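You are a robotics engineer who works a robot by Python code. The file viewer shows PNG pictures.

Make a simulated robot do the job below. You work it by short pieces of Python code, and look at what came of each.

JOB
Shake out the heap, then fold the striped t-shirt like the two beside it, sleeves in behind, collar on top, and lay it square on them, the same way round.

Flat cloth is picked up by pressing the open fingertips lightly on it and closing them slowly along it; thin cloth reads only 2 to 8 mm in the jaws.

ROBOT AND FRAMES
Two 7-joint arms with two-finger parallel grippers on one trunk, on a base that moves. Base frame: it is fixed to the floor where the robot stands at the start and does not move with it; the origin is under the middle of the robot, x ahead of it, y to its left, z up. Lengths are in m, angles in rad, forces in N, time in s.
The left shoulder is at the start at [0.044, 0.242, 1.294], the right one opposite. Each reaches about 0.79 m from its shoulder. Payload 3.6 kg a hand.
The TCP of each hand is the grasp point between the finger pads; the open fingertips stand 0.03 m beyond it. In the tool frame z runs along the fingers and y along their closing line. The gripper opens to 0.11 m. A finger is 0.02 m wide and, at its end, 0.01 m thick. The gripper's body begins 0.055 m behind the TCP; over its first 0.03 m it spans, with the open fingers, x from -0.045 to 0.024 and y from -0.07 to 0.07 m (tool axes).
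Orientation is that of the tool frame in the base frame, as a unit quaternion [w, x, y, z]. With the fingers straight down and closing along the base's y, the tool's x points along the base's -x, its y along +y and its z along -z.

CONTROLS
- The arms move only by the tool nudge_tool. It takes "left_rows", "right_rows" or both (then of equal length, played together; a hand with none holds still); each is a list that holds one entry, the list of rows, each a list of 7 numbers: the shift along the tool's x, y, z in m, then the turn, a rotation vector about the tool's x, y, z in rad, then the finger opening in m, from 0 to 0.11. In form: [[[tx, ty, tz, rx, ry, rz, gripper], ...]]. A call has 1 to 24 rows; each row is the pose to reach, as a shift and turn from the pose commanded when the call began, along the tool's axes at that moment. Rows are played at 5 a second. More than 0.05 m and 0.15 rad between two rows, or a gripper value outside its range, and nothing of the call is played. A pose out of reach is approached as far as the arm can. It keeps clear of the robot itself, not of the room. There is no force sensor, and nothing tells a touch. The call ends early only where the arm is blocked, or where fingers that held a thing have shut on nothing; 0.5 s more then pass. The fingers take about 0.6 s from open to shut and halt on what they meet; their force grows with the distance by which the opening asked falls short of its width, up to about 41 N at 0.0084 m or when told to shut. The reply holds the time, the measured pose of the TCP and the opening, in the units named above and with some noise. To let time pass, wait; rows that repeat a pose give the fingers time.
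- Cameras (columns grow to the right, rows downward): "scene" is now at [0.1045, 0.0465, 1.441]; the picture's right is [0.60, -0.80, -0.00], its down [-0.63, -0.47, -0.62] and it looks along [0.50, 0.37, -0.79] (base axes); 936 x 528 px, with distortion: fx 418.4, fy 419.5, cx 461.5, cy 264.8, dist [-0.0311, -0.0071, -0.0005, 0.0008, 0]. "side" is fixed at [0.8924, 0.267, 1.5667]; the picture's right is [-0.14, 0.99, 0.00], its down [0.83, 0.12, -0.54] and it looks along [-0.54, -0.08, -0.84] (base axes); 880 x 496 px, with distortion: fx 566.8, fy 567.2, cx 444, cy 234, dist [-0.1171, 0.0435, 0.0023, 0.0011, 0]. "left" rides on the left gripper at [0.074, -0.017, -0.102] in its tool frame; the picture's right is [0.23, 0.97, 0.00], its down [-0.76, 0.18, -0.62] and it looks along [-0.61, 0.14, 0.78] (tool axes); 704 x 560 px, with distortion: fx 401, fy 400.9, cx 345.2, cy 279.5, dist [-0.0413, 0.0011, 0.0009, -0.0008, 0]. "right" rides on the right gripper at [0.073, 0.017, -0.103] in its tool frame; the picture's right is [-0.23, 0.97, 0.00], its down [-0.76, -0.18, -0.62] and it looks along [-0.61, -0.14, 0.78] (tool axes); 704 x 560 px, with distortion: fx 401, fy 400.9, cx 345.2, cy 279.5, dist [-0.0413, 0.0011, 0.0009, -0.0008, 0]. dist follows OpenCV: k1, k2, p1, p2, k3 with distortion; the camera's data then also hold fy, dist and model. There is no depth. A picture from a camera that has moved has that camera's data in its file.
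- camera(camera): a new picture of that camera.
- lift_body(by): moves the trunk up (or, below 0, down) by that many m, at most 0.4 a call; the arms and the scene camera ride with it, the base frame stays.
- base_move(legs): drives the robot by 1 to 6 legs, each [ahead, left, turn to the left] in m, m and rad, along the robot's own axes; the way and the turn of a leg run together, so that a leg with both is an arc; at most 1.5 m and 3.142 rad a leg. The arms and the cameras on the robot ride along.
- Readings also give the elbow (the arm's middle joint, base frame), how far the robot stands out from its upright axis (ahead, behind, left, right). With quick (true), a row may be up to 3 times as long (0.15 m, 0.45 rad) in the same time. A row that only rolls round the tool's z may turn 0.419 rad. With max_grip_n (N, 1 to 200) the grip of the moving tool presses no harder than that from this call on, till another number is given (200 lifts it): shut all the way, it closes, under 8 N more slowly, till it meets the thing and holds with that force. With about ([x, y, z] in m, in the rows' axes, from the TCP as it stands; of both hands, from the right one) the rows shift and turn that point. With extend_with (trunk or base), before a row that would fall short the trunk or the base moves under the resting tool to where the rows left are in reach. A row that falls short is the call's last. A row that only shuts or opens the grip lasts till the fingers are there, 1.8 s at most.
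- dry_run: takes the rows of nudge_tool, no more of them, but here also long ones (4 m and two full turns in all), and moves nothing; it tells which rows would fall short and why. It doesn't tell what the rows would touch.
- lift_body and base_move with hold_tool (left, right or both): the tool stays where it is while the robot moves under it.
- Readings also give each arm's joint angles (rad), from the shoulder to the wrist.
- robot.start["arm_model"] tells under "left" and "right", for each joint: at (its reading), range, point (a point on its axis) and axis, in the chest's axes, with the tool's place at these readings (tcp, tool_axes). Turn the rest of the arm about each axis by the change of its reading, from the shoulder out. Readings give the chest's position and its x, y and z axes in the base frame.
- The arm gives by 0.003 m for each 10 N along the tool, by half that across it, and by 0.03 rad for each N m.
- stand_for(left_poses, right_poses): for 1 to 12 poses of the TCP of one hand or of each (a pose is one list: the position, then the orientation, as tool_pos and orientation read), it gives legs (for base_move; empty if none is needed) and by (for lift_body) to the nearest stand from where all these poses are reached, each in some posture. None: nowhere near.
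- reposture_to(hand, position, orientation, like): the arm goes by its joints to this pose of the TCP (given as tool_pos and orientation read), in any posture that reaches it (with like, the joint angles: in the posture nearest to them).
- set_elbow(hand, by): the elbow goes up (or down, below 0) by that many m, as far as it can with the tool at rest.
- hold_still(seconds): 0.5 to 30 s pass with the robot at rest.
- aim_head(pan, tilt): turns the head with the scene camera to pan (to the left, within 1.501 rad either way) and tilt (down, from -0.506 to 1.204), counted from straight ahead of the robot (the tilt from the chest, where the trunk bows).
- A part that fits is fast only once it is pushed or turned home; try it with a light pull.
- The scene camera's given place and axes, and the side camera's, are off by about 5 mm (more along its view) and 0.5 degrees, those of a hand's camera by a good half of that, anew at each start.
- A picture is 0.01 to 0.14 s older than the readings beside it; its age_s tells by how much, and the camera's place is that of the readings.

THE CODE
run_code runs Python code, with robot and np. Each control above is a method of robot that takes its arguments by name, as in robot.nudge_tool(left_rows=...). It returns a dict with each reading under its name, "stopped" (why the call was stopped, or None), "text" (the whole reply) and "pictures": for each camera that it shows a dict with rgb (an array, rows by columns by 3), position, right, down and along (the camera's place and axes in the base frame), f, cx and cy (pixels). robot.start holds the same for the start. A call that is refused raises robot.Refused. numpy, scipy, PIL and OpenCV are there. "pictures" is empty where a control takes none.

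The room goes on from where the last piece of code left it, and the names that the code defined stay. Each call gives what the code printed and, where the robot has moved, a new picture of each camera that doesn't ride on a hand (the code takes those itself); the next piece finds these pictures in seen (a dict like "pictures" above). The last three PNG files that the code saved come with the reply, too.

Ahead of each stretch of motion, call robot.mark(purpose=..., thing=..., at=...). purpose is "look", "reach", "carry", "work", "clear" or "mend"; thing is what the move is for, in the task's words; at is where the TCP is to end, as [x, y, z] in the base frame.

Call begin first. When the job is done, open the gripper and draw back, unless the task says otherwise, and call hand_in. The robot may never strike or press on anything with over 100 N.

Request:
begin()

```text
The code runs in /workdir/runs/start0.
time_s: 0.0
left_tool_pos: [0.3006, 0.3337, 1.0966]
left_orientation: [0.002, 0.001, 1.0, -0.003]
left_finger_gap: 0.1102
left_joint angles: [0.74, 1.41, -0.646, 2.405, 2.21, -2.066, 1.625]
left_elbow: [0.1049, 0.5469, 1.2561]
right_tool_pos: [0.2871, 0.0202, 1.0324]
right_orientation: [0.004, 0.002, 1.0, -0.002]
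right_finger_gap: 0.1102
right_joint angles: [1.518, 0.147, -1.71, 2.046, -2.32, 1.803, -1.787]
right_elbow: [0.3549, -0.259, 1.252]
trunk travel left (down, up): [-0.408, 0.355]
robot x, y, heading: [0.0014, 0.0021, 0.003]
stands out: [0.42, 0.27, 0.62, 0.32]
chest position: [0.025, 0.0002, 1.2949]
chest axes: [[0.9977, 0.0, -0.0684], [0.0, 1.0, -0.0002], [0.0684, 0.0002, 0.9977]]
head pan, tilt: [0.637, 0.902]
at 0 s; pictures: scene, side
```

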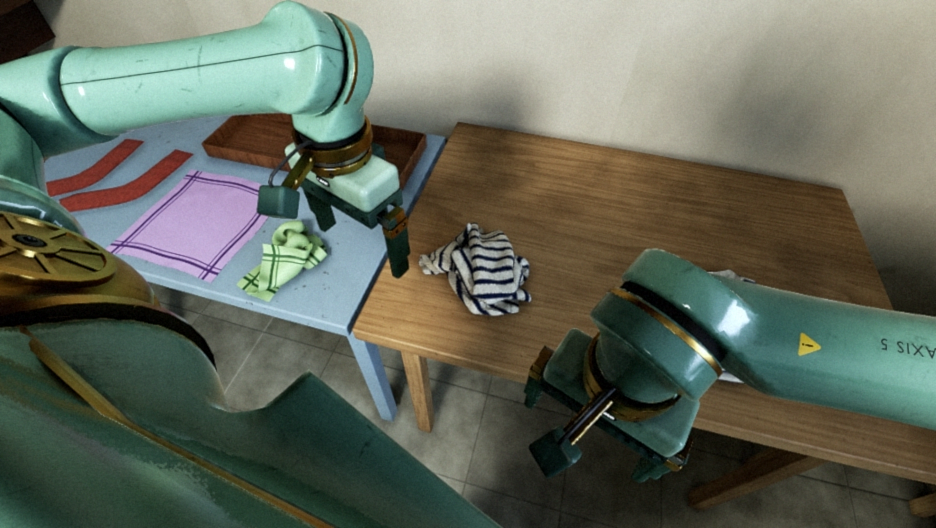

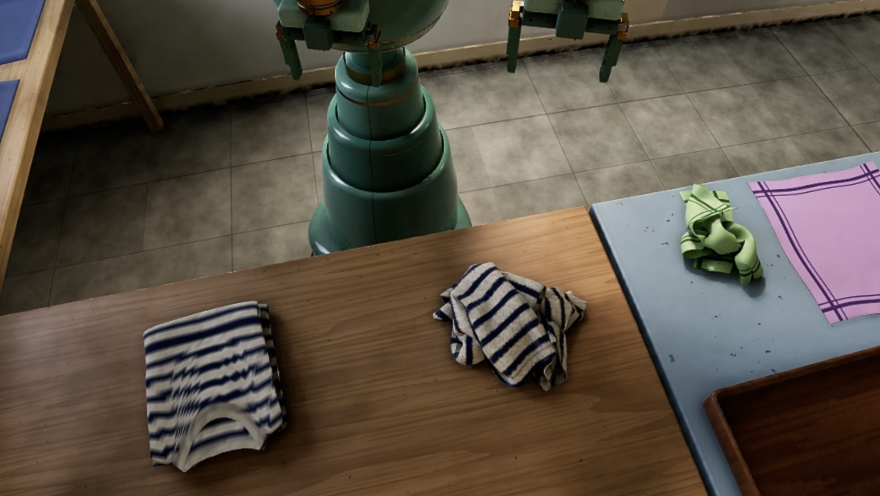

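```python
import json, os
print(robot.start.keys())
for k,v in robot.start.items():
    if k not in ('pictures',): print(k, v)
for k,v in robot.start['pictures'].items():
    print(k, {a:(b if a!='rgb' else b.shape) for a,b in v.items()})
print(os.listdir('.'))
from PIL import Image
p=robot.start['pictures']['side']['rgb']
Image.fromarray(p[270:496,110:330]).resize((1100,1130),Image.LANCZOS).save('a.png')
Image.fromarray(p[230:420,400:620]).resize((1100,950),Image.LANCZOS).save('b.png')
p=robot.start['pictures']['scene']['rgb']
Image.fromarray(p[190:340,390:570]).resize((1080,900),Image.LANCZOS).save('c.png')
```

```text
dict_keys(['stopped', 'text', 'time_s', 'left_tool_pos', 'left_orientation', 'left_finger_gap', 'left_joint angles', 'left_elbow', 'right_tool_pos', 'right_orientation', 'right_finger_gap', 'right_joint angles', 'right_elbow', 'trunk travel left (down, up)', 'robot x, y, heading', 'stands out', 'chest position', 'chest axes', 'head pan, tilt', 'pictures', 'arm_model'])
stopped None
text time_s: 0.0
left_tool_pos: [0.3006, 0.3337, 1.0966]
left_orientation: [0.002, 0.001, 1.0, -0.003]
left_finger_gap: 0.1102
left_joint angles: [0.74, 1.41, -0.646, 2.405, 2.21, -2.066, 1.625]
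left_elbow: [0.1049, 0.5469, 1.2561]
right_tool_pos: [0.2871, 0.0202, 1.0324]
right_orientation: [0.004, 0.002, 1.0, -0.002]
right_finger_gap: 0.1102
right_joint angles: [1.518, 0.147, -1.71, 2.046, -2.32, 1.803, -1.787]
right_elbow: [0.3549, -0.259, 1.252]
trunk travel left (down, up): [-0.408, 0.355]
robot x, y, heading: [0.0014, 0.0021, 0.003]
stands out: [0.42, 0.27, 0.62, 0.32]
chest position: [0.025, 0.0002, 1.2949]
chest axes: [[0.9977, 0.0, -0.0684], [0.0, 1.0, -0.0002], [0.0684, 0.0002, 0.9977]]
head pan, tilt: [0.637, 0.902]
time_s 0.0
left_tool_pos [0.3006, 0.3337, 1.0966]
left_orientation [0.002, 0.001, 1.0, -0.003]
left_finger_gap 0.1102
left_joint angles [0.74, 1.41, -0.646, 2.405, 2.21, -2.066, 1.625]
left_elbow [0.1049, 0.5469, 1.2561]
right_tool_pos [0.2871, 0.0202, 1.0324]
right_orientation [0.004, 0.002, 1.0, -0.002]
right_finger_gap 0.1102
right_joint angles [1.518, 0.147, -1.71, 2.046, -2.32, 1.803, -1.787]
right_elbow [0.3549, -0.259, 1.252]
trunk travel left (down, up) [-0.408, 0.355]
robot x, y, heading [0.0014, 0.0021, 0.003]
stands out [0.42, 0.27, 0.62, 0.32]
chest position [0.025, 0.0002, 1.2949]
chest axes [[0.9977, 0.0, -0.0684], [0.0, 1.0, -0.0002], [0.0684, 0.0002, 0.9977]]
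head pan, tilt [0.637, 0.902]
arm_model {'left': {'at': [0.74019, 1.4097, -0.64507, 2.40454, 2.20959, -2.06699, 1.6249], 'range': [[-1.15192, 2.96706], [-0.40143, 2.56563], [-2.56563, 2.56563], [0.03491, 2.51327], [-2.86234, 2.86234], [-2.86234, 2.86234], [-3.00197, 3.00197]], 'point': [[0.0195, 0.1734, 0.0003], [0.0195, 0.2415, 0.0003], [0.0296, 0.3339, -0.0108], [0.0821, 0.5466, -0.0337], [0.1596, 0.4906, -0.0195], [0.2742, 0.3347, 0.011], [0.2783, 0.3343, -0.0439]], 'axis': [[0.0, -1.0, -0.0002], [0.7381, -0.0001, 0.6747], [-0.1082, -0.9871, 0.1182], [0.0884, -0.128, -0.9878], [-0.5854, 0.7957, -0.1555], [-0.8987, 0.0525, 0.4354], [-0.0729, 0.007, 0.9973]], 'slides': [False, False, False, False, False, False, False], 'tcp': [0.2881, 0.3334, -0.1785], 'tool_axes': [[-0.9973, 0.0024, -0.0729], [0.0029, 1.0, -0.0068], [0.0729, -0.007, -0.9973]]}, 'right': {'at': [1.51844, 0.14678, -1.71007, 2.04587, -2.31954, 1.80275, -1.78722], 'range': [[-1.15192, 2.96706], [-0.40143, 2.56563], [-2.56563, 2.56563], [0.03491, 2.51327], [-2.86234, 2.86234], [-2.86234, 2.86234], [-3.00197, 3.00197]], 'point': [[0.0195, -0.1739, 0.0002], [0.0195, -0.242, 0.0002], [0.112, -0.2557, -0.0046], [0.3317, -0.259, -0.0201], [0.3288, -0.1633, -0.0332], [0.2643, 0.0204, -0.054], [0.2685, 0.0202, -0.1089]], 'axis': [[0.0, -1.0, -0.0002], [-0.052, 0.0002, -0.9986], [0.9879, -0.1463, -0.0515], [0.0718, 0.1372, 0.9879], [-0.3296, 0.9381, -0.1063], [-0.8043, 0.1866, -0.5642], [0.0768, -0.0031, -0.997]], 'slides': [False, False, False, False, False, False, False], 'tcp': [0.2788, 0.0198, -0.2435], 'tool_axes': [[-0.997, 0.0027, -0.0768], [0.0029, 1.0, -0.0029], [0.0768, -0.0031, -0.997]]}}
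scene {'position': array([0.1045, 0.0465, 1.441 ]), 'right': array([ 5.954e-01, -8.034e-01, -1.000e-04]), 'down': array([-0.6308, -0.4674, -0.6194]), 'along': array([ 0.4976,  0.3688, -0.7851]), 'f': 418.4, 'cx': 461.5, 'cy': 264.8, 'fy': 419.5, 'dist': array([-0.0311, -0.0071, -0.0005,  0.0008,  0.    ]), 'model': 'radial', 'age_s': 0.134, 'rgb': (528, 936, 3)}
right {'position': array([0.2125, 0.0371, 1.1335]), 'right': array([ 0.2296,  0.9733, -0.0013]), 'down': array([ 0.7557, -0.1775,  0.6305]), 'along': array([ 0.6134, -0.1457, -0.7762]), 'f': 401.0, 'cx': 345.2, 'cy': 279.5, 'fy': 400.9, 'dist': array([-0.0413,  0.0011,  0.0009, -0.0008,  0.    ]), 'model': 'radial', 'age_s': 0.109, 'rgb': (560, 704, 3)}
left {'position': array([0.226 , 0.3185, 1.1973]), 'right': array([-0.225 ,  0.9744, -0.0082]), 'down': array([0.7588, 0.1805, 0.6258]), 'along': array([ 0.6112,  0.1345, -0.78  ]), 'f': 401.0, 'cx': 345.2, 'cy': 279.5, 'fy': 400.9, 'dist': array([-0.0413,  0.0011,  0.0009, -0.0008,  0.    ]), 'model': 'radial', 'age_s': 0.11, 'rgb': (560, 704, 3)}
side {'position': array([0.8924, 0.267 , 1.5667]), 'right': array([-0.1404,  0.9901,  0.    ]), 'down': array([ 0.8306,  0.1178, -0.5443]), 'along': array([-0.5389, -0.0764, -0.8389]), 'f': 566.8, 'cx': 444.0, 'cy': 234.0, 'fy': 567.2, 'dist': array([-0.1171,  0.0435,  0.0023,  0.0011,  0.    ]), 'model': 'radial', 'age_s': 0.122, 'rgb': (496, 880, 3)}
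['now.json', '.link', '.new', '.mark', '.shown', 'printed.txt', 'pics']
at 0 s; pictures: a.png, b.png, c.png
```

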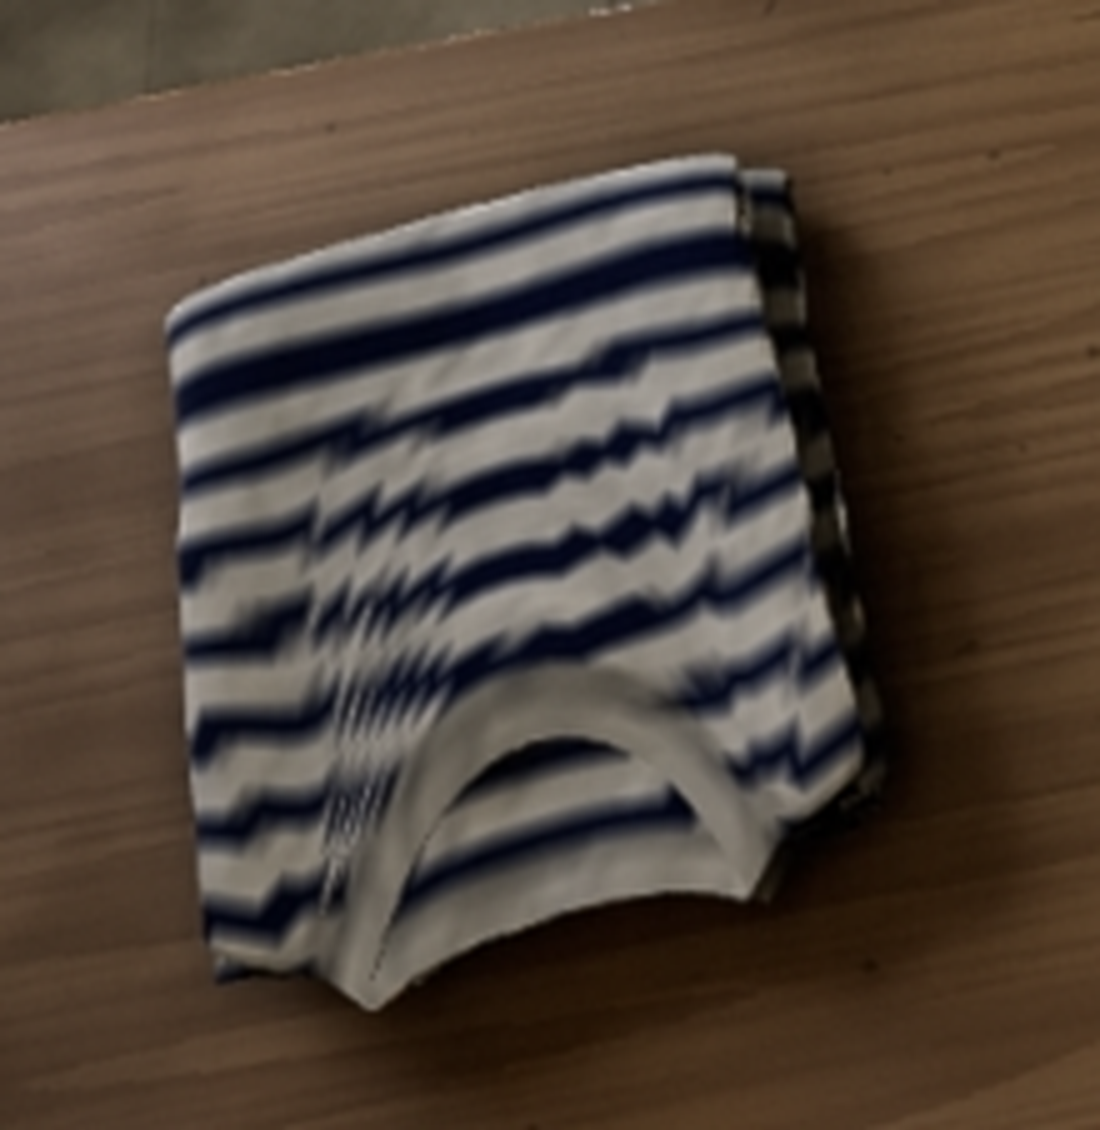

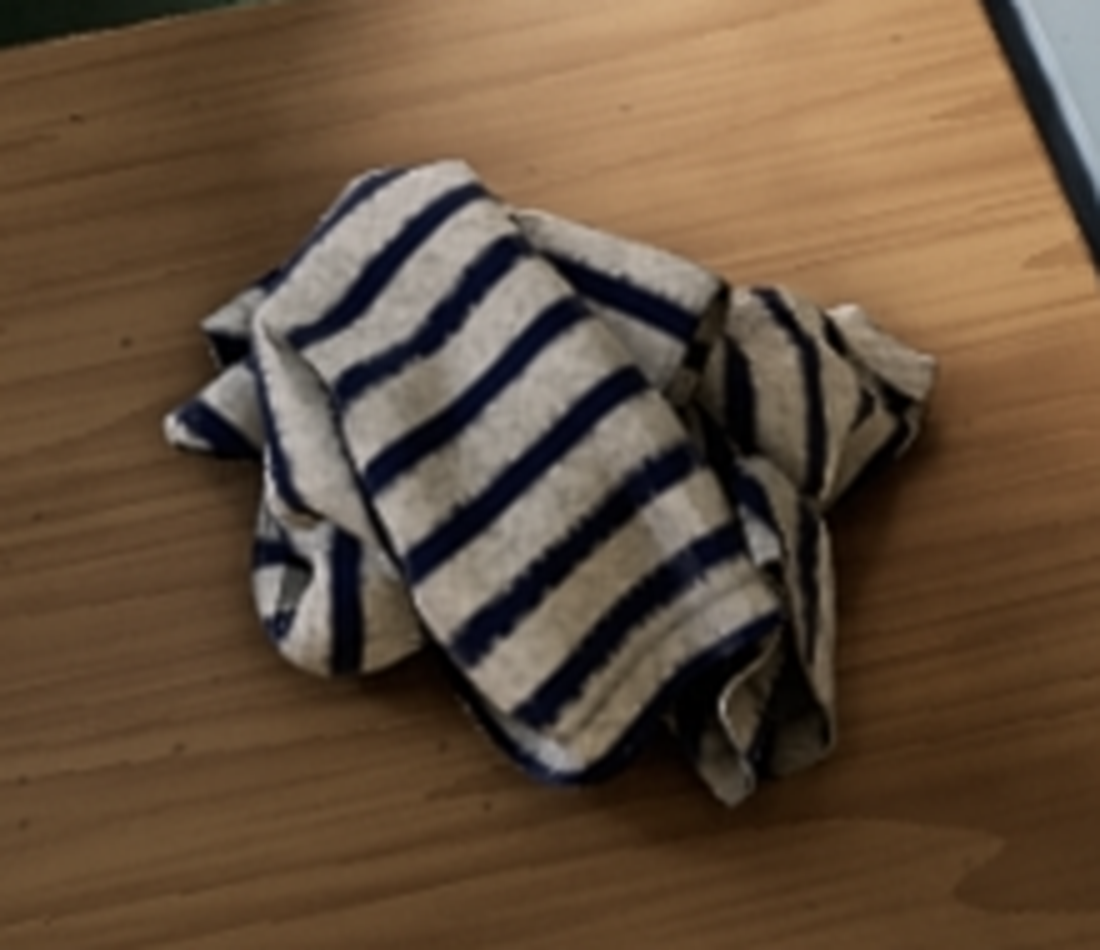

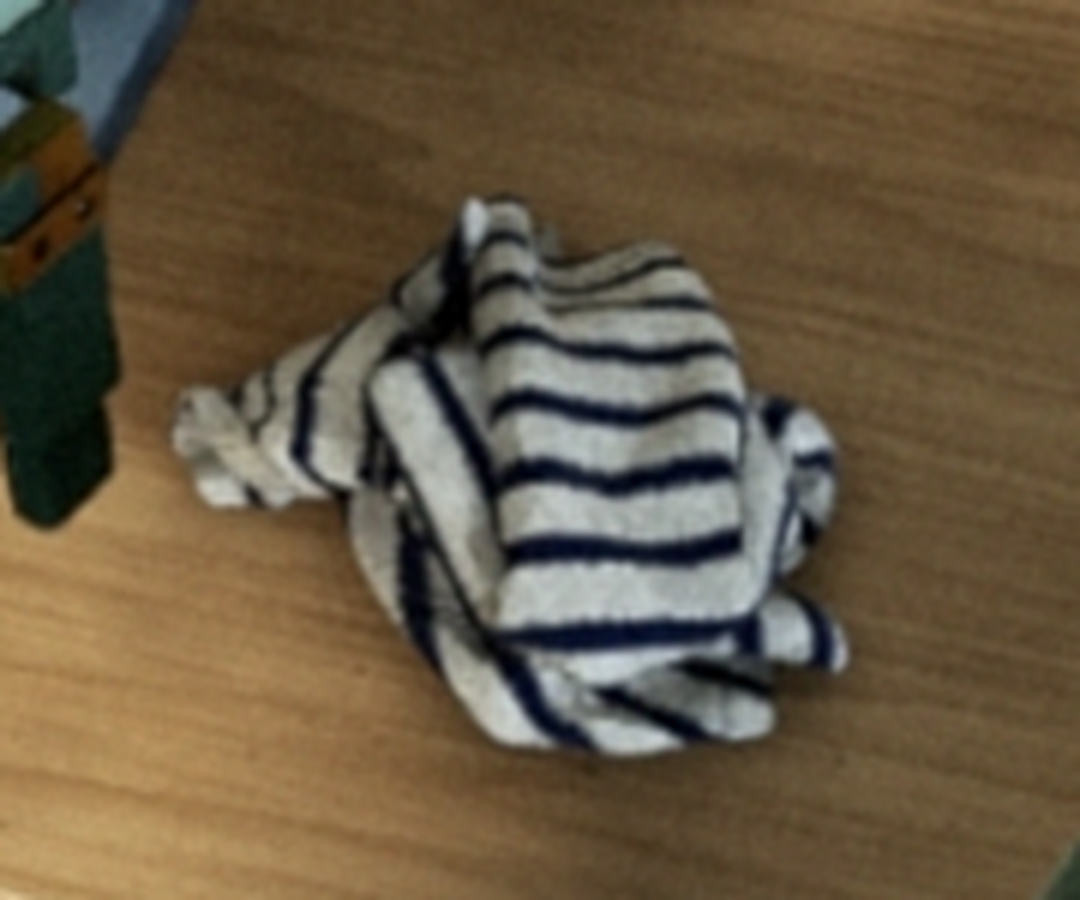

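```python
import cv2
from scipy.spatial.transform import Rotation as Rot
def Kof(c): return np.array([[c['f'],0,c['cx']],[0,c.get('fy',c['f']),c['cy']],[0,0,1.]])
def Rof(c):
    return np.stack([c['right'],c['down'],c['along']],1)
def ray(c,uv):
    n=cv2.undistortPointsIter(np.array(uv,float).reshape(-1,1,2),Kof(c),np.array(c['dist'],float),None,None,(cv2.TERM_CRITERIA_COUNT|cv2.TERM_CRITERIA_EPS,50,1e-9)).reshape(-1,2)
    d=np.c_[n,np.ones(len(n))]@Rof(c).T
    return d/np.linalg.norm(d,axis=1,keepdims=True)
def onz(c,uv,z):
    d=ray(c,uv); t=(z-c['position'][2])/d[:,2]
    return np.array(c['position'])+d*t[:,None]
def proj(c,P):
    P=np.array(P,float).reshape(-1,3)
    Q=(P-c['position'])@Rof(c)
    uv,_=cv2.projectPoints(Q,np.zeros(3),np.zeros(3),Kof(c),np.array(c['dist'],float))
    return uv.reshape(-1,2)
def tri(*pairs):
    A=np.zeros((3,3));b=np.zeros(3);L=[]
    for c,uv in pairs:
        d=ray(c,uv)[0];M=np.eye(3)-np.outer(d,d);A+=M;b+=M@c['position'];L.append((M,c['position']))
    p=np.linalg.solve(A,b)
    return p,[float(np.linalg.norm(M@(p-o))) for M,o in L]
S=robot.start['pictures']
Image.fromarray(S['left']['rgb']).save('a.png');Image.fromarray(S['right']['rgb']).save('b.png')
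np.set_printoptions(precision=4,suppress=True)
print(tri((S['scene'],(352,333)),(S['side'],(585,206))))
print(tri((S['scene'],(421,262)),(S['side'],(586,303))))
print(tri((S['scene'],(531,300)),(S['side'],(433,317))))
```

```text
(array([0.2858, 0.4301, 0.7664]), [0.00026040063788216206, 0.00026040063788197374])
(array([0.4814, 0.4295, 0.7781]), [0.001190227182771729, 0.0011902271827716954])
(array([0.5359, 0.2008, 0.7771]), [0.0011977116911825467, 0.0011977116911825701])
at 0 s; pictures: a.png, b.png
```

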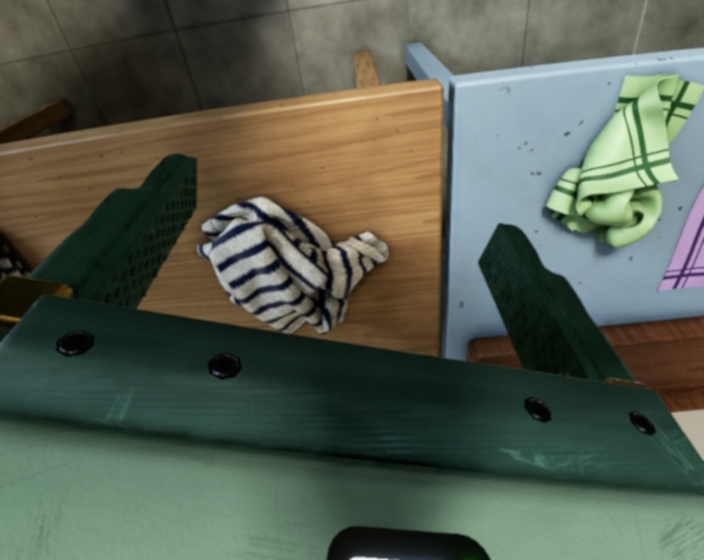

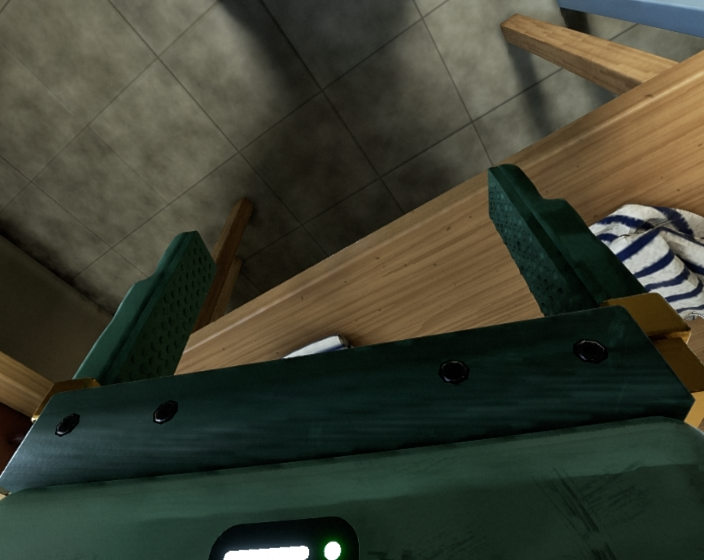

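```python
from PIL import ImageDraw
print(tri((S['scene'],(352,333)),(S['side'],(585,206)),(S['left'],(442,83))))
def topview(c,z=0.768,xr=(0.2,1.05),yr=(-0.75,0.65),s=800,grid=0.1):
    # picture: up = +x, left = +y
    H=int((xr[1]-xr[0])*s);W=int((yr[1]-yr[0])*s)
    X=xr[1]-(np.arange(H)+.5)/s;Y=yr[1]-(np.arange(W)+.5)/s
    XX,YY=np.meshgrid(X,Y,indexing='ij')
    P=np.stack([XX,YY,np.full_like(XX,z)],-1).reshape(-1,3)
    Q=(P-c['position'])@Rof(c)
    x=Q[:,0]/Q[:,2];y=Q[:,1]/Q[:,2];r2=x*x+y*y
    k1,k2,p1,p2,k3=c['dist']
    f=1+k1*r2+k2*r2*r2
    xd=x*f+2*p1*x*y+p2*(r2+2*x*x);yd=y*f+p1*(r2+2*y*y)+2*p2*x*y
    u=c['f']*xd+c['cx'];v=c.get('fy',c['f'])*yd+c['cy']
    bad=(Q[:,2]<=0.01)|(r2>2.5)
    u[bad]=-9;v[bad]=-9
    im=cv2.remap(c['rgb'],u.reshape(H,W).astype(np.float32),v.reshape(H,W).astype(np.float32),cv2.INTER_CUBIC)
    I=Image.fromarray(im)
    if grid:
        d=ImageDraw.Draw(I,'RGBA')
        for gx in np.arange(np.ceil(xr[0]/grid-1e-6)*grid,xr[1],grid):
            r=(xr[1]-gx)*s;d.line([(0,r),(W,r)],fill=(255,255,0,70));d.text((2,r-11),'%.2f'%gx,fill=(255,255,0,255))
        for gy in np.arange(np.ceil(yr[0]/grid-1e-6)*grid,yr[1],grid):
            q=(yr[1]-gy)*s;d.line([(q,0),(q,H)],fill=(255,255,0,70));d.text((q+2,2),'%.2f'%gy,fill=(255,255,0,255))
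    return I
topview(S['side']).save('a.png');topview(S['scene']).save('b.png');topview(S['left']).save('c.png')
```

```text
(array([0.29  , 0.4289, 0.7705]), [0.0051294226572613354, 0.0011189982905296422, 0.005678047716833718])
at 0 s; pictures: a.png, b.png, c.png
```

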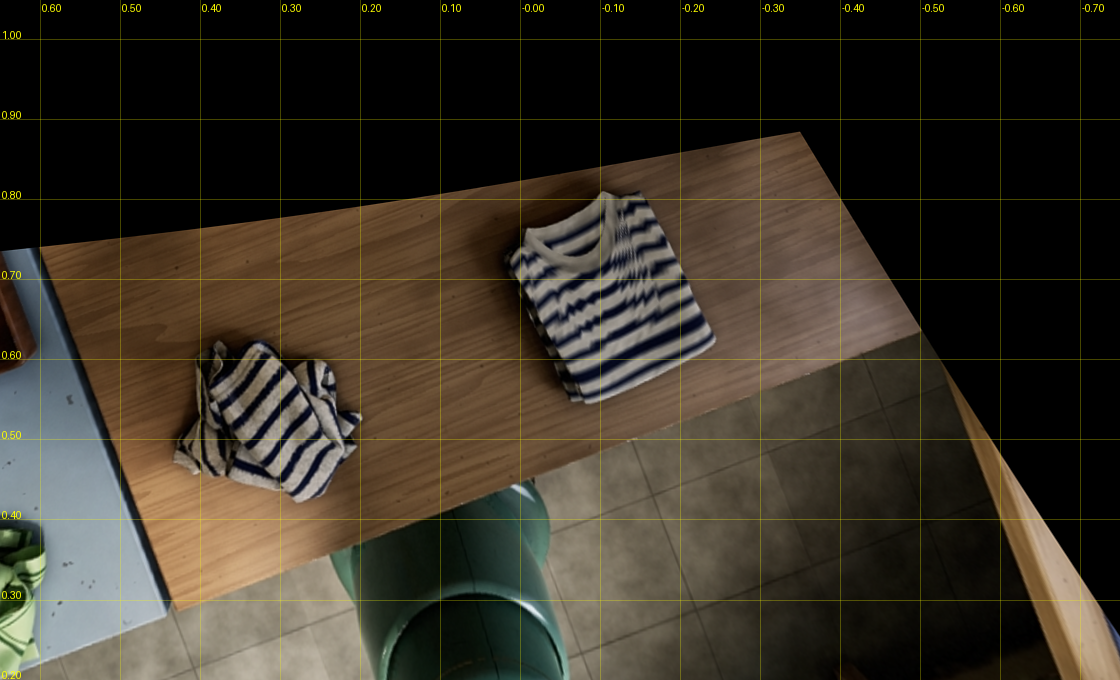

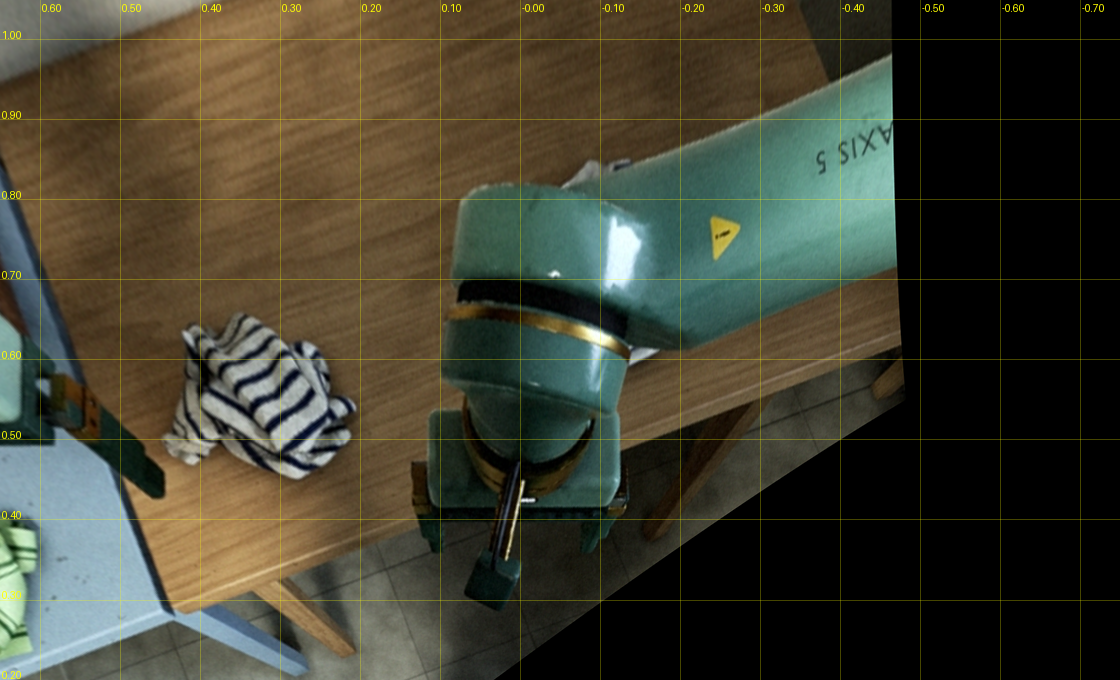

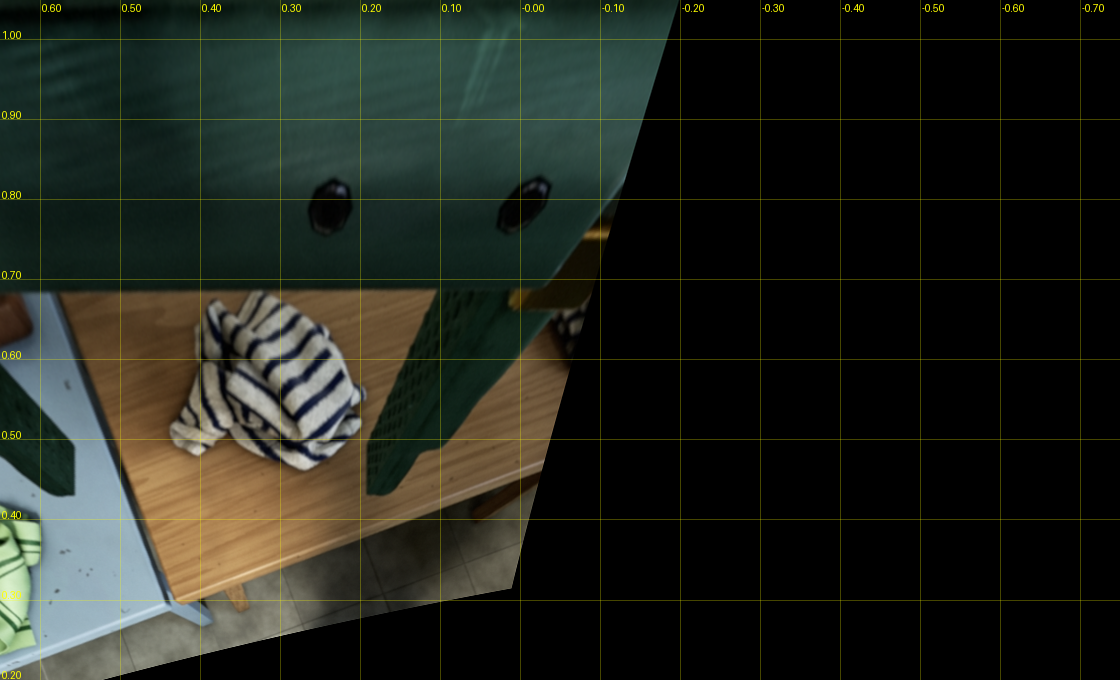

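```python
ZT=0.768
e=onz(S['side'],[(585,206),(440,231),(232,272),(100,297),(2,316)],ZT);print(e)
k=np.polyfit(e[:,1],e[:,0],1);TH=float(np.arctan(-k[0]));print('TH',TH)
EU=np.array([np.cos(TH),np.sin(TH),0]);EV=np.array([-np.sin(TH),np.cos(TH),0]);EZ=np.array([0,0,1.])
RT=np.stack([EU,EV,EZ],1)
def T2W(p): return np.array(p,float)@RT.T
def W2T(p): return np.array(p,float)@RT
print('edge',W2T(e))
print('corners',W2T(onz(S['scene'],[(352,333),(458,123),(843,189),(890,307)],ZT)))
print('feet',W2T(onz(S['scene'],[(424,430),(697,500),(925,510),(388,418)],0)))
print('feet R',W2T(onz(S['right'],[(245,200),(508,25)],0)))
print('rack foot',W2T(onz(S['side'],[(157,130)],0)))
print('stack',W2T(onz(S['side'],[(143,333),(257,301),(282,424),(260,450),(184,472),(152,461)],ZT+0.035)))
print('stack low',W2T(onz(S['side'],[(267,304),(287,428)],ZT+0.012)))
AM=robot.start['arm_model']
def fk(side,q):
    m=AM[side];Rr=np.eye(3);t=np.zeros(3);pts=[]
    for i in range(7):
        a=np.array(m['axis'][i]);a=a/np.linalg.norm(a);p=np.array(m['point'][i])
        pts.append(Rr@p+t)
        Ri=Rot.from_rotvec(a*(q[i]-m['at'][i])).as_matrix()
        t=t+Rr@(p-Ri@p);Rr=Rr@Ri
    return Rr@np.array(m['tcp'])+t, Rr@np.array(m['tool_axes']).T, np.array(pts)
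for s in('left','right'):
    p,Rr,pts=fk(s,AM[s]['at']);print(np.linalg.norm(pts[3]-pts[1]),np.linalg.norm(pts[5]-pts[3]),np.linalg.norm(p-pts[5]))
R0=np.diag([-1.,1,-1])
def quat(Rm):
    q=Rot.from_matrix(Rm).as_quat();return [float(q[3]),float(q[0]),float(q[1]),float(q[2])]
def ori(yaw=0,pitch=0,roll=0):
    # table frame: yaw about z, then lean fingers ahead(+u) by pitch, lean fingers to the left(+v) by roll
    return RT@Rot.from_rotvec([roll,0,0]).as_matrix()@Rot.from_rotvec([0,-pitch,0]).as_matrix()@Rot.from_rotvec([0,0,yaw]).as_matrix()@R0
def pose(p,Rm): return [float(x) for x in T2W(p)]+quat(Rm)
for u in (0.7,0.8,0.88):
    r=robot.stand_for(left_poses=[pose((u,0.15,0.8),ori()),pose((0.5,0.15,0.8),ori())],right_poses=[pose((u,-0.1,0.8),ori()),pose((0.5,-0.1,0.8),ori())])
    print(u,r['text'])
```

```text
[[ 0.2868  0.4301  0.768 ]
 [ 0.3743  0.1867  0.768 ]
 [ 0.5011 -0.1391  0.768 ]
 [ 0.5784 -0.3449  0.768 ]
 [ 0.6365 -0.498   0.768 ]]
TH 0.36182316371225853
edge [[ 0.4205  0.3007  0.768 ]
 [ 0.4162  0.0422  0.768 ]
 [ 0.4194 -0.3075  0.768 ]
 [ 0.4189 -0.5273  0.768 ]
 [ 0.419  -0.6911  0.768 ]]
corners [[ 0.4188  0.3002  0.768 ]
 [ 1.1087  0.2984  0.768 ]
 [ 1.1125 -0.6948  0.768 ]
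 [ 0.753  -0.6924  0.768 ]]
feet [[ 0.4946  0.2455  0.    ]
 [ 0.517  -0.6351  0.    ]
 [ 0.655  -1.3681  0.    ]
 [ 0.4986  0.377   0.    ]]
feet R [[ 0.5307 -0.6377  0.    ]
 [ 0.5319  0.2223  0.    ]]
rack foot [[-0.7802 -0.8282  0.    ]]
stack [[ 0.518  -0.4338  0.803 ]
 [ 0.5011 -0.26    0.803 ]
 [ 0.6941 -0.2365  0.803 ]
 [ 0.7226 -0.2683  0.803 ]
 [ 0.7313 -0.3697  0.803 ]
 [ 0.7089 -0.4128  0.803 ]]
stack low [[ 0.4968 -0.2505  0.78  ]
 [ 0.6939 -0.2352  0.78  ]]
0.3133061920869104 0.28948594093668867 0.19001355214826127
0.31332081003342244 0.289406858937379 0.19005488680904786
0.7 legs: [[0.15, 0.075, 0.0], [0.0, 0.0, 0.262]]
by: -0.2
0.8 legs: [[0.225, 0.15, 0.0], [0.0, 0.0, 0.262]]
by: -0.1
0.88 legs: None
by: None
at 0 s; pictures: scene, side
```

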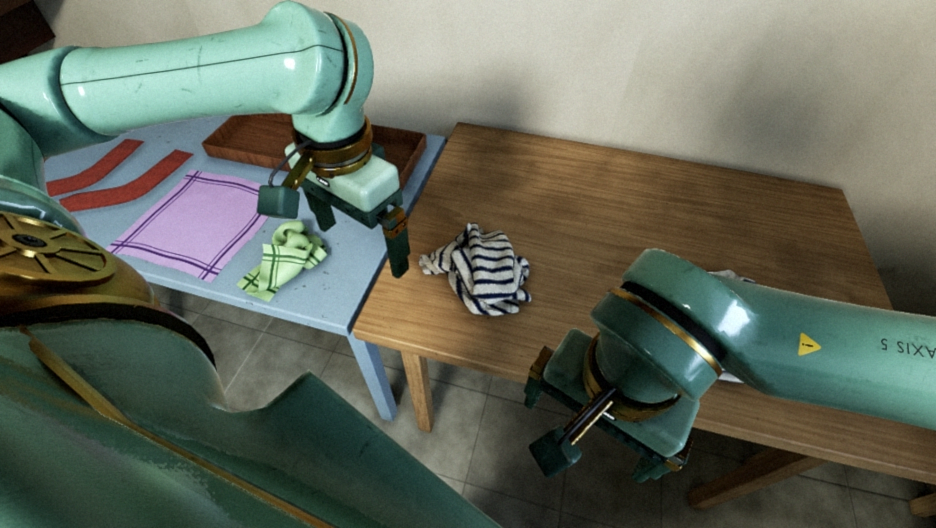

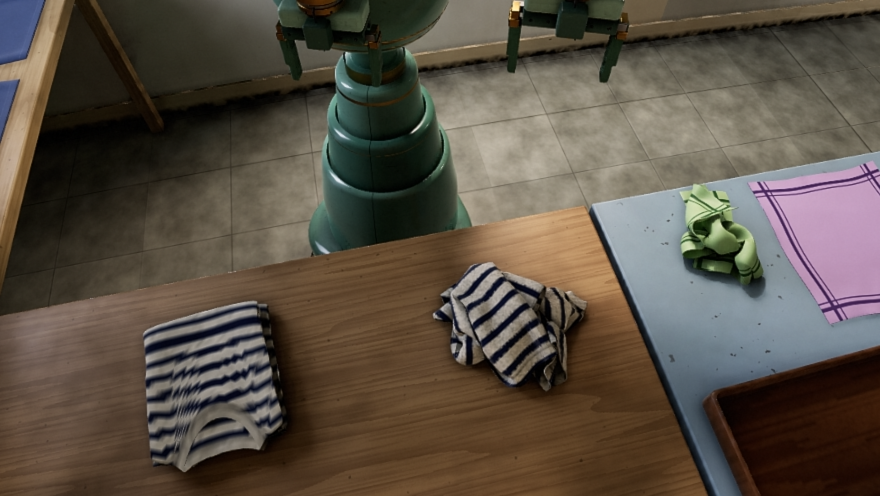

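```python
robot.mark(purpose="reach",thing="the heap (stand square at the table)",at=[float(x) for x in T2W((0.49,0.31,1.097))])
r=robot.base_move(legs=[[0.19,0.012,0.359]]);print(r['text'])
r=robot.aim_head(pan=0.0,tilt=0.95);print(r['text'])
last=r
```

```text
time_s: 2.7
left_tool_pos: [0.3499, 0.4617, 1.0965]
left_orientation: [0.002, -0.175, 0.984, -0.003]
left_finger_gap: 0.1102
left_joint angles: [0.738, 1.41, -0.646, 2.403, 2.208, -2.065, 1.623]
left_elbow: [0.092, 0.5942, 1.2561]
right_tool_pos: [0.446, 0.163, 1.0324]
right_orientation: [0.004, -0.175, 0.984, -0.001]
right_finger_gap: 0.1102
right_joint angles: [1.518, 0.147, -1.71, 2.046, -2.32, 1.803, -1.787]
right_elbow: [0.6072, -0.0751, 1.252]
trunk travel left (down, up): [-0.408, 0.355]
robot x, y, heading: [0.1856, 0.0453, 0.362]
stands out: [0.42, 0.33, 0.62, 0.32]
chest position: [0.2074, 0.0529, 1.2948]
chest axes: [[0.9355, 0.3468, -0.0681], [-0.3476, 0.9376, 0.0001], [0.0639, 0.0235, 0.9977]]
head pan, tilt: [0.637, 0.902]
time_s: 4.1
left_tool_pos: [0.35, 0.4621, 1.0963]
left_orientation: [0.002, -0.175, 0.984, -0.003]
left_finger_gap: 0.1102
left_joint angles: [0.738, 1.41, -0.646, 2.403, 2.208, -2.065, 1.623]
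left_elbow: [0.092, 0.5942, 1.2561]
right_tool_pos: [0.4461, 0.1634, 1.0324]
right_orientation: [0.004, -0.175, 0.984, -0.001]
right_finger_gap: 0.1102
right_joint angles: [1.518, 0.147, -1.71, 2.046, -2.32, 1.803, -1.787]
right_elbow: [0.6061, -0.075, 1.252]
trunk travel left (down, up): [-0.408, 0.355]
robot x, y, heading: [0.1856, 0.0453, 0.362]
stands out: [0.42, 0.33, 0.62, 0.32]
chest position: [0.2076, 0.0534, 1.2948]
chest axes: [[0.9355, 0.3468, -0.0684], [-0.3476, 0.9376, -0.0002], [0.064, 0.0239, 0.9977]]
head pan, tilt: [0.0, 0.949]
at 4 s; pictures: scene, side
```

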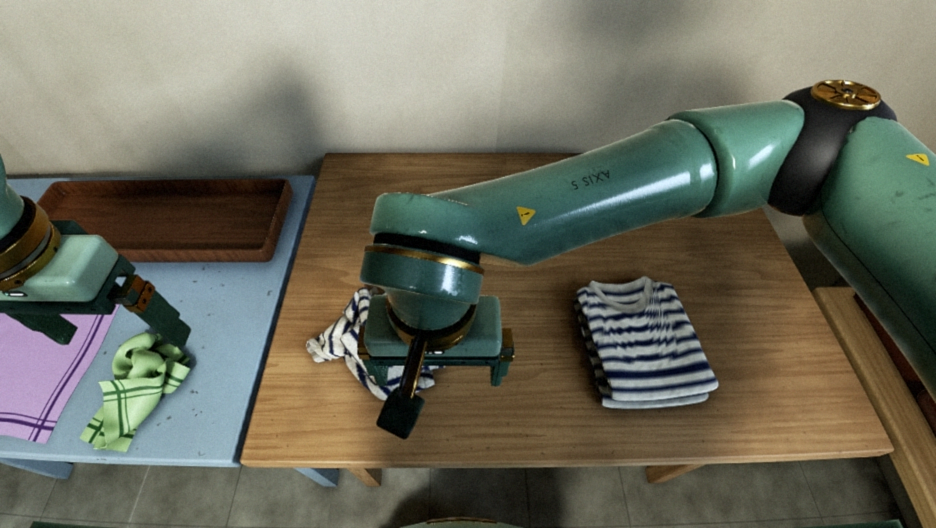

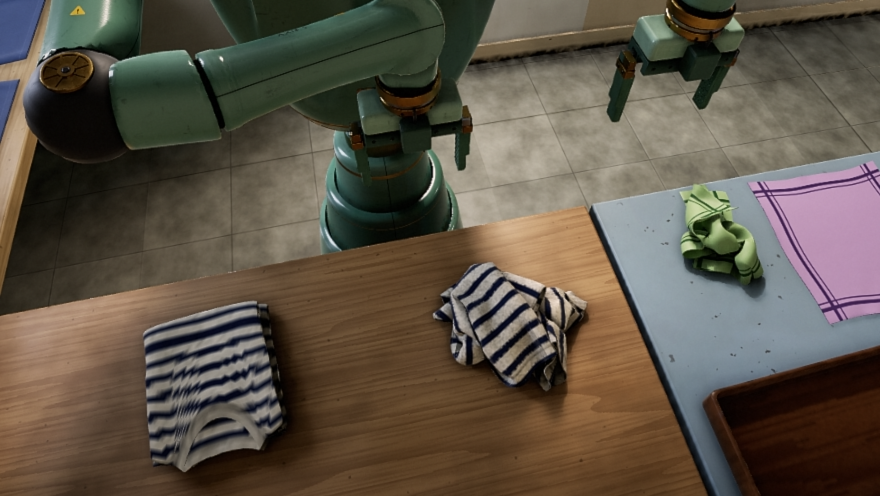

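```python
A1=dict(seen)
def crop(c,box,k=5,name='a.png',grid=20):
    x0,y0,x1,y1=box
    I=Image.fromarray(c['rgb'][y0:y1,x0:x1]).resize(((x1-x0)*k,(y1-y0)*k),Image.LANCZOS)
    if grid:
        d=ImageDraw.Draw(I,'RGBA')
        for x in range(-(-x0//grid)*grid,x1,grid):
            X=(x-x0+.5)*k;d.line([(X,0),(X,I.size[1])],fill=(0,255,255,50));d.text((X+2,2),str(x),fill=(0,255,255,255))
        for y in range(-(-y0//grid)*grid,y1,grid):
            Y=(y-y0+.5)*k;d.line([(0,Y),(I.size[0],Y)],fill=(0,255,255,50));d.text((2,Y+2),str(y),fill=(0,255,255,255))
    if name: I.save(name)
    return I
def tcam(c):
    d=dict(c)
    for k in('position','right','down','along'): d[k]=W2T(c[k])
    return d
def top(c,z=None,ur=(0.35,1.12),vr=(-0.5,0.4),s=1100,grid=0.05):
    return topview(tcam(c),ZT if z is None else z,ur,vr,s,grid)
def triT(*pairs):
    p,e=tri(*pairs);return W2T(p),np.round(e,4)
def onT(c,uv,z=None): return W2T(onz(c,uv,ZT if z is None else z))
crop(A1['scene'],(555,260,735,420),6,'a.png');crop(A1['side'],(125,285,305,485),6,'b.png')
print(triT((A1['scene'],(241,461)),(A1['side'],(585,206))))
print(onT(A1['scene'],[(241,461),(891,451),(326,154)]))
Lc=robot.camera(camera='left')['pictures']['left'];Image.fromarray(Lc['rgb']).save('c.png')
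```

```text
(array([0.4241, 0.2997, 0.7746]), array([0.0019, 0.0019]))
[[ 0.4254  0.305   0.768 ]
 [ 0.4227 -0.6939  0.768 ]
 [ 1.1167  0.3018  0.768 ]]
at 4 s; pictures: a.png, b.png, c.png
```

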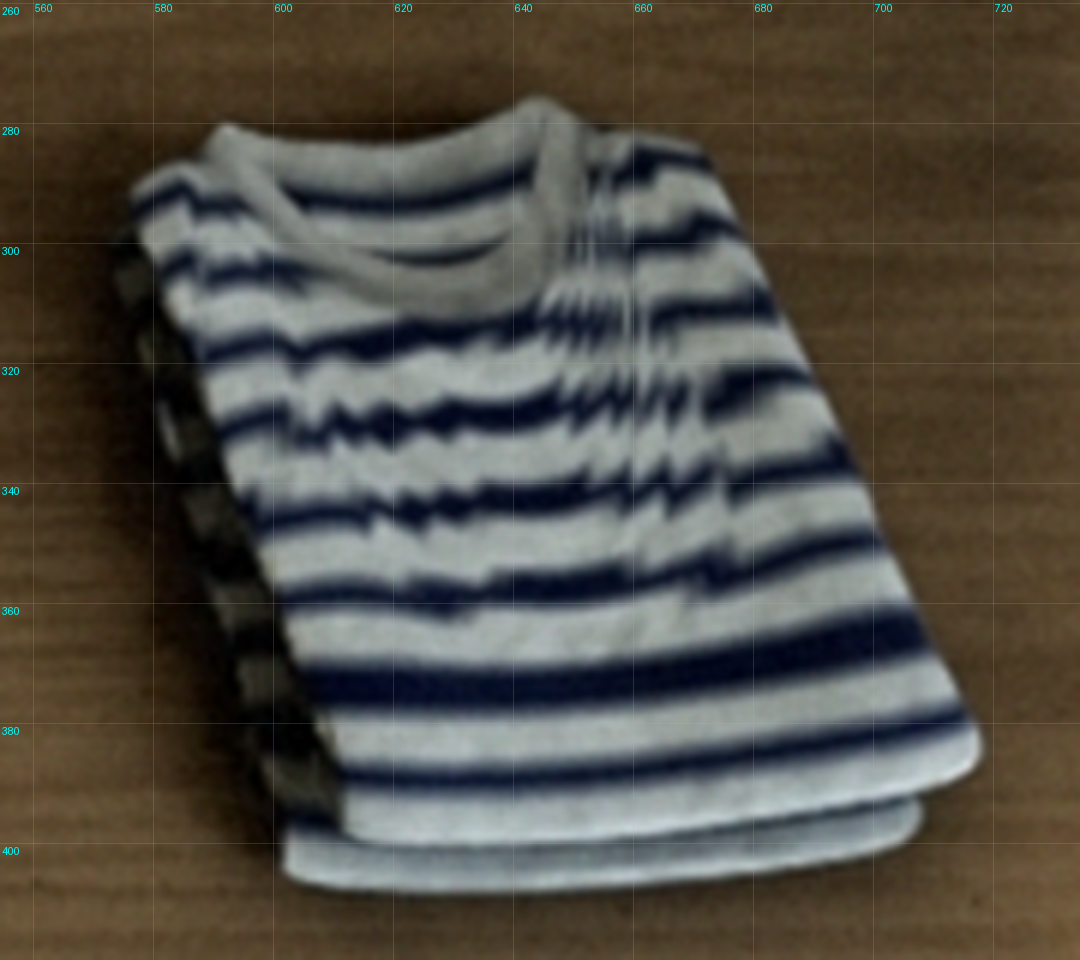

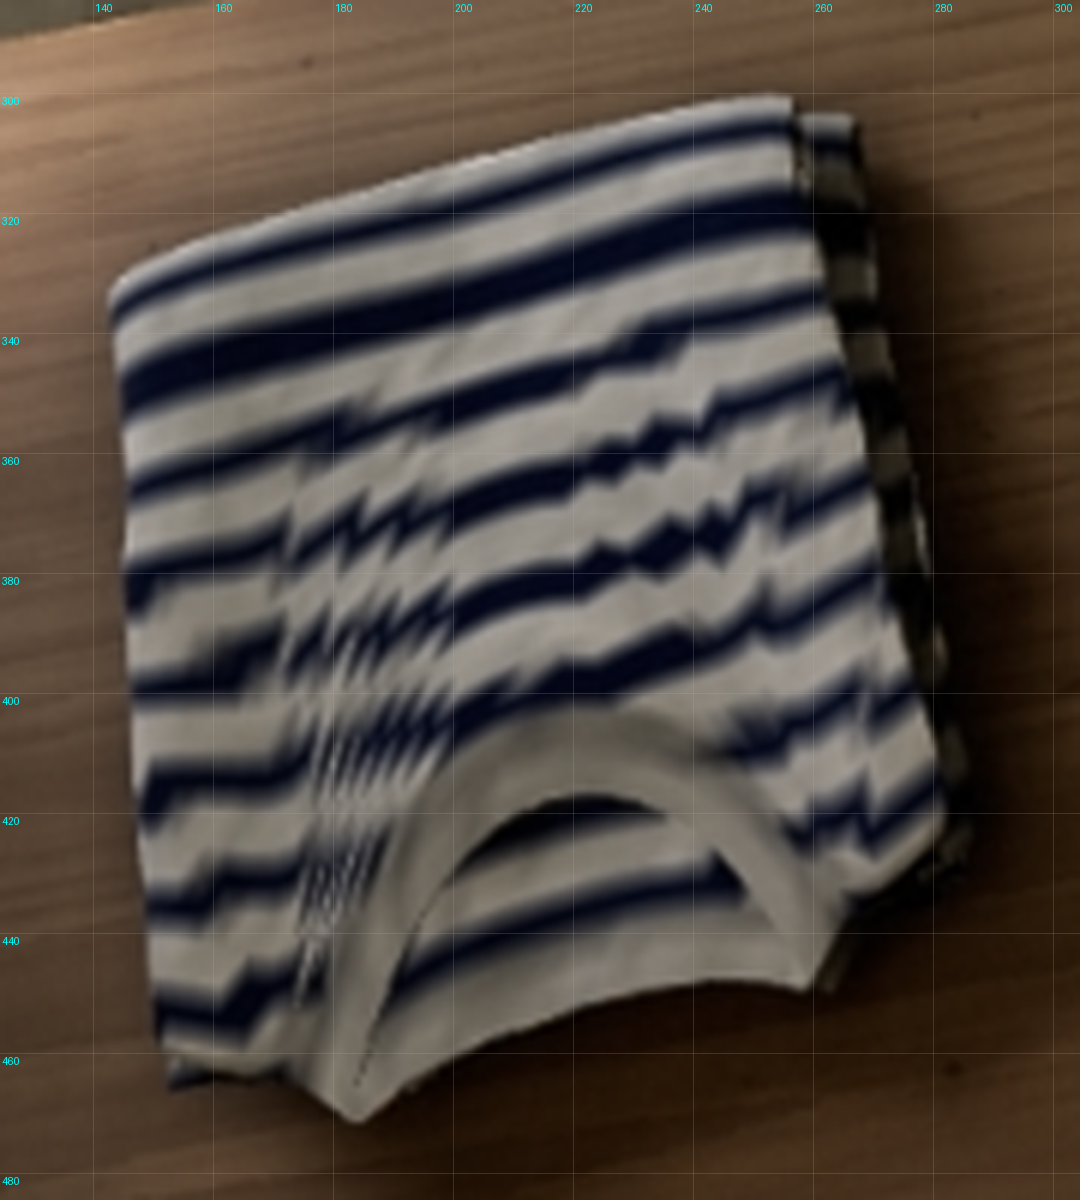

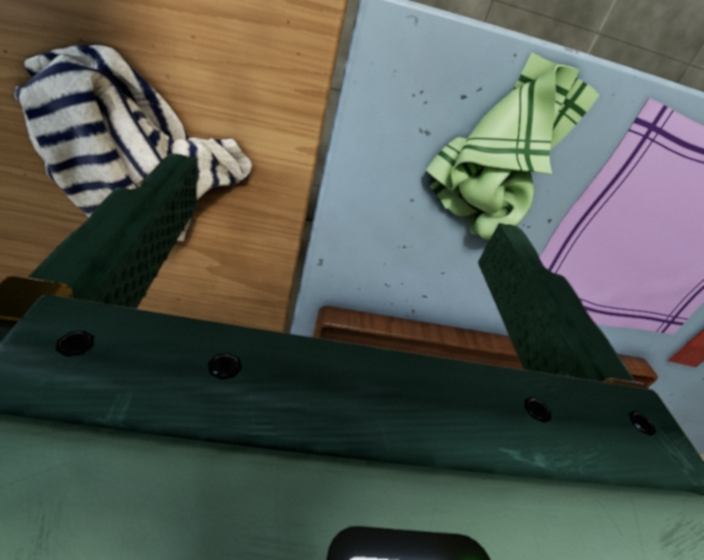

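```python
sc,sd=A1['scene'],A1['side']
for n,a,b in [('collarL',(592,280),(259,449)),('collarR',(644,276),(184,471)),('neckfront',(626,303),(222,417)),('shL',(576.5,291),(282,420)),('shR',(672,284),(151,459)),('nearL',(611,389.5),(257,305)),('nearR',(715.5,379.5),(143,337)),('lowNearL',(602,396),(267,308))]:
    print(n,triT((sc,a),(sd,b)))
print('heap tip',triT((sc,(307,346)),(sd,(586,303)),(Lc,(251,166))))
print('heap tip2',triT((sc,(318,361)),(sd,(569,292)),(Lc,(233,140))))
from scipy.spatial.transform import Slerp
def Rq(q): return Rot.from_quat([q[1],q[2],q[3],q[0]]).as_matrix()
CMD={}
def sync(r,sides=('left','right')):
    for s in sides:
        g=CMD[s][2] if s in CMD else 0.11
        CMD[s]=(W2T(r[s+'_tool_pos']),Rq(r[s+'_orientation']),g)
sync(last)
def rotang(Ra,Rb): return np.linalg.norm(Rot.from_matrix(Ra.T@Rb).as_rotvec())
def plan(left=None,right=None,step=0.04,rstep=0.12,ns=None):
    """waypoints (p,R,g) in the table frame; None keeps; lists of equal length; ns: rows per leg"""
    W={'left':left,'right':right};W={s:w for s,w in W.items() if w}
    n=len(next(iter(W.values())));cur={s:CMD[s] for s in W};out={s:[] for s in W}
    for i in range(n):
        nx={}
        for s in W:
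            w=W[s][i] or (None,None,None);w=list(w)+[None]*(3-len(w))
            nx[s]=(cur[s][0] if w[0] is None else np.array(w[0],float),cur[s][1] if w[1] is None else w[1],cur[s][2] if w[2] is None else w[2])
        m=max(1,max(int(np.ceil(max(np.linalg.norm(nx[s][0]-cur[s][0])/step,rotang(cur[s][1],nx[s][1])/rstep)-1e-6)) for s in W))
        if ns and ns[i]: m=max(m,ns[i])
        for s in W:
            sl=Slerp([0,1],Rot.from_matrix([cur[s][1],nx[s][1]]))
            for j in range(1,m+1):
                t=j/m;out[s].append((cur[s][0]*(1-t)+nx[s][0]*t,sl(t).as_matrix(),cur[s][2]*(1-t)+nx[s][2]*t))
        cur=nx
    return out
def torows(s,L,base=None):
    p0,Rr,_=base or CMD[s]
    return [[float(x) for x in np.r_[Rr.T@T2W(p-p0),Rot.from_matrix(Rr.T@Rm).as_rotvec(),min(0.11,max(0,g))]] for p,Rm,g in L]
def show(r):
    for s in('left','right'):
        print(s,'T',W2T(r[s+'_tool_pos']),'cmd',CMD[s][0],'rot err %.3f'%rotang(CMD[s][1],Rq(r[s+'_orientation'])),'gap',r[s+'_finger_gap'],'elbow',W2T(r[s+'_elbow']),'q',r[s+'_joint angles'])
    print('t',r['time_s'],'stopped',r['stopped'],'chest',W2T(r['chest position']))
def play(P,verbose=True,**kw):
    global last
    n=len(next(iter(P.values())));i=0
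    while i<n:
        m=min(24,n-i)
        r=robot.nudge_tool(**{s+'_rows':[torows(s,P[s][i:i+m])] for s in P},**kw);last=r
        for s in P: CMD[s]=P[s][i+m-1]
        if r['stopped']:
            print('STOPPED',r['text']);sync(r,list(P));break
        i+=m
    extra=[l for l in r['text'].split('\n') if not l.startswith(('time_s','left_','right_','trunk travel','robot x','stands out','chest ','head pan'))]
    if extra: print(extra)
    if verbose: show(r)
    return r
def go(left=None,right=None,step=0.04,rstep=0.12,ns=None,**kw): return play(plan(left,right,step,rstep,ns),**kw)
def dry(left=None,right=None):
    P=plan(left,right,step=9,rstep=9)
    r=robot.dry_run(**{s+'_rows':[torows(s,P[s])] for s in P});print(r['text']);return r
def mark(p,t,at): robot.mark(purpose=p,thing=t,at=[float(x) for x in T2W(at)])
def cam(n): return robot.camera(camera=n)['pictures'][n]
dry(left=[((0.58,0.21,0.92),ori(),0.07),((0.6,0.21,0.80),ori(),0.07),((0.6,0.1,1.25),ori(),0.07)],right=[((0.47,-0.3,1.05),ori(),0.11),None,None])
```

```text
collarL (array([ 0.7219, -0.2665,  0.8046]), array([0.0025, 0.0025]))
collarR (array([ 0.731 , -0.3659,  0.8035]), array([0.0034, 0.0034]))
neckfront (array([ 0.6706, -0.314 ,  0.8091]), array([0.0012, 0.0012]))
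shL (array([ 0.6927, -0.2311,  0.8141]), array([0.0025, 0.0025]))
shR (array([ 0.7088, -0.4081,  0.81  ]), array([0.0027, 0.0027]))
nearL (array([ 0.5159, -0.2544,  0.8161]), array([0.0025, 0.0025]))
nearR (array([ 0.5306, -0.4253,  0.8115]), array([0.0037, 0.0037]))
lowNearL (array([ 0.5128, -0.2452,  0.7957]), array([0.002, 0.002]))
heap tip (array([0.605 , 0.2309, 0.7885]), array([0.0042, 0.0024, 0.0024]))
heap tip2 (array([0.5806, 0.2102, 0.7863]), array([0.004 , 0.001 , 0.0033]))
right hand would fall short: row 1 (row 1: the arm would meet the robot's body; short by 0.272 m and 0.017 rad; another posture of the arm reaches the last pose; with extend_with the robot looks for a place from which the rows are in reach)
at 4 s; pictures: scene, side
```

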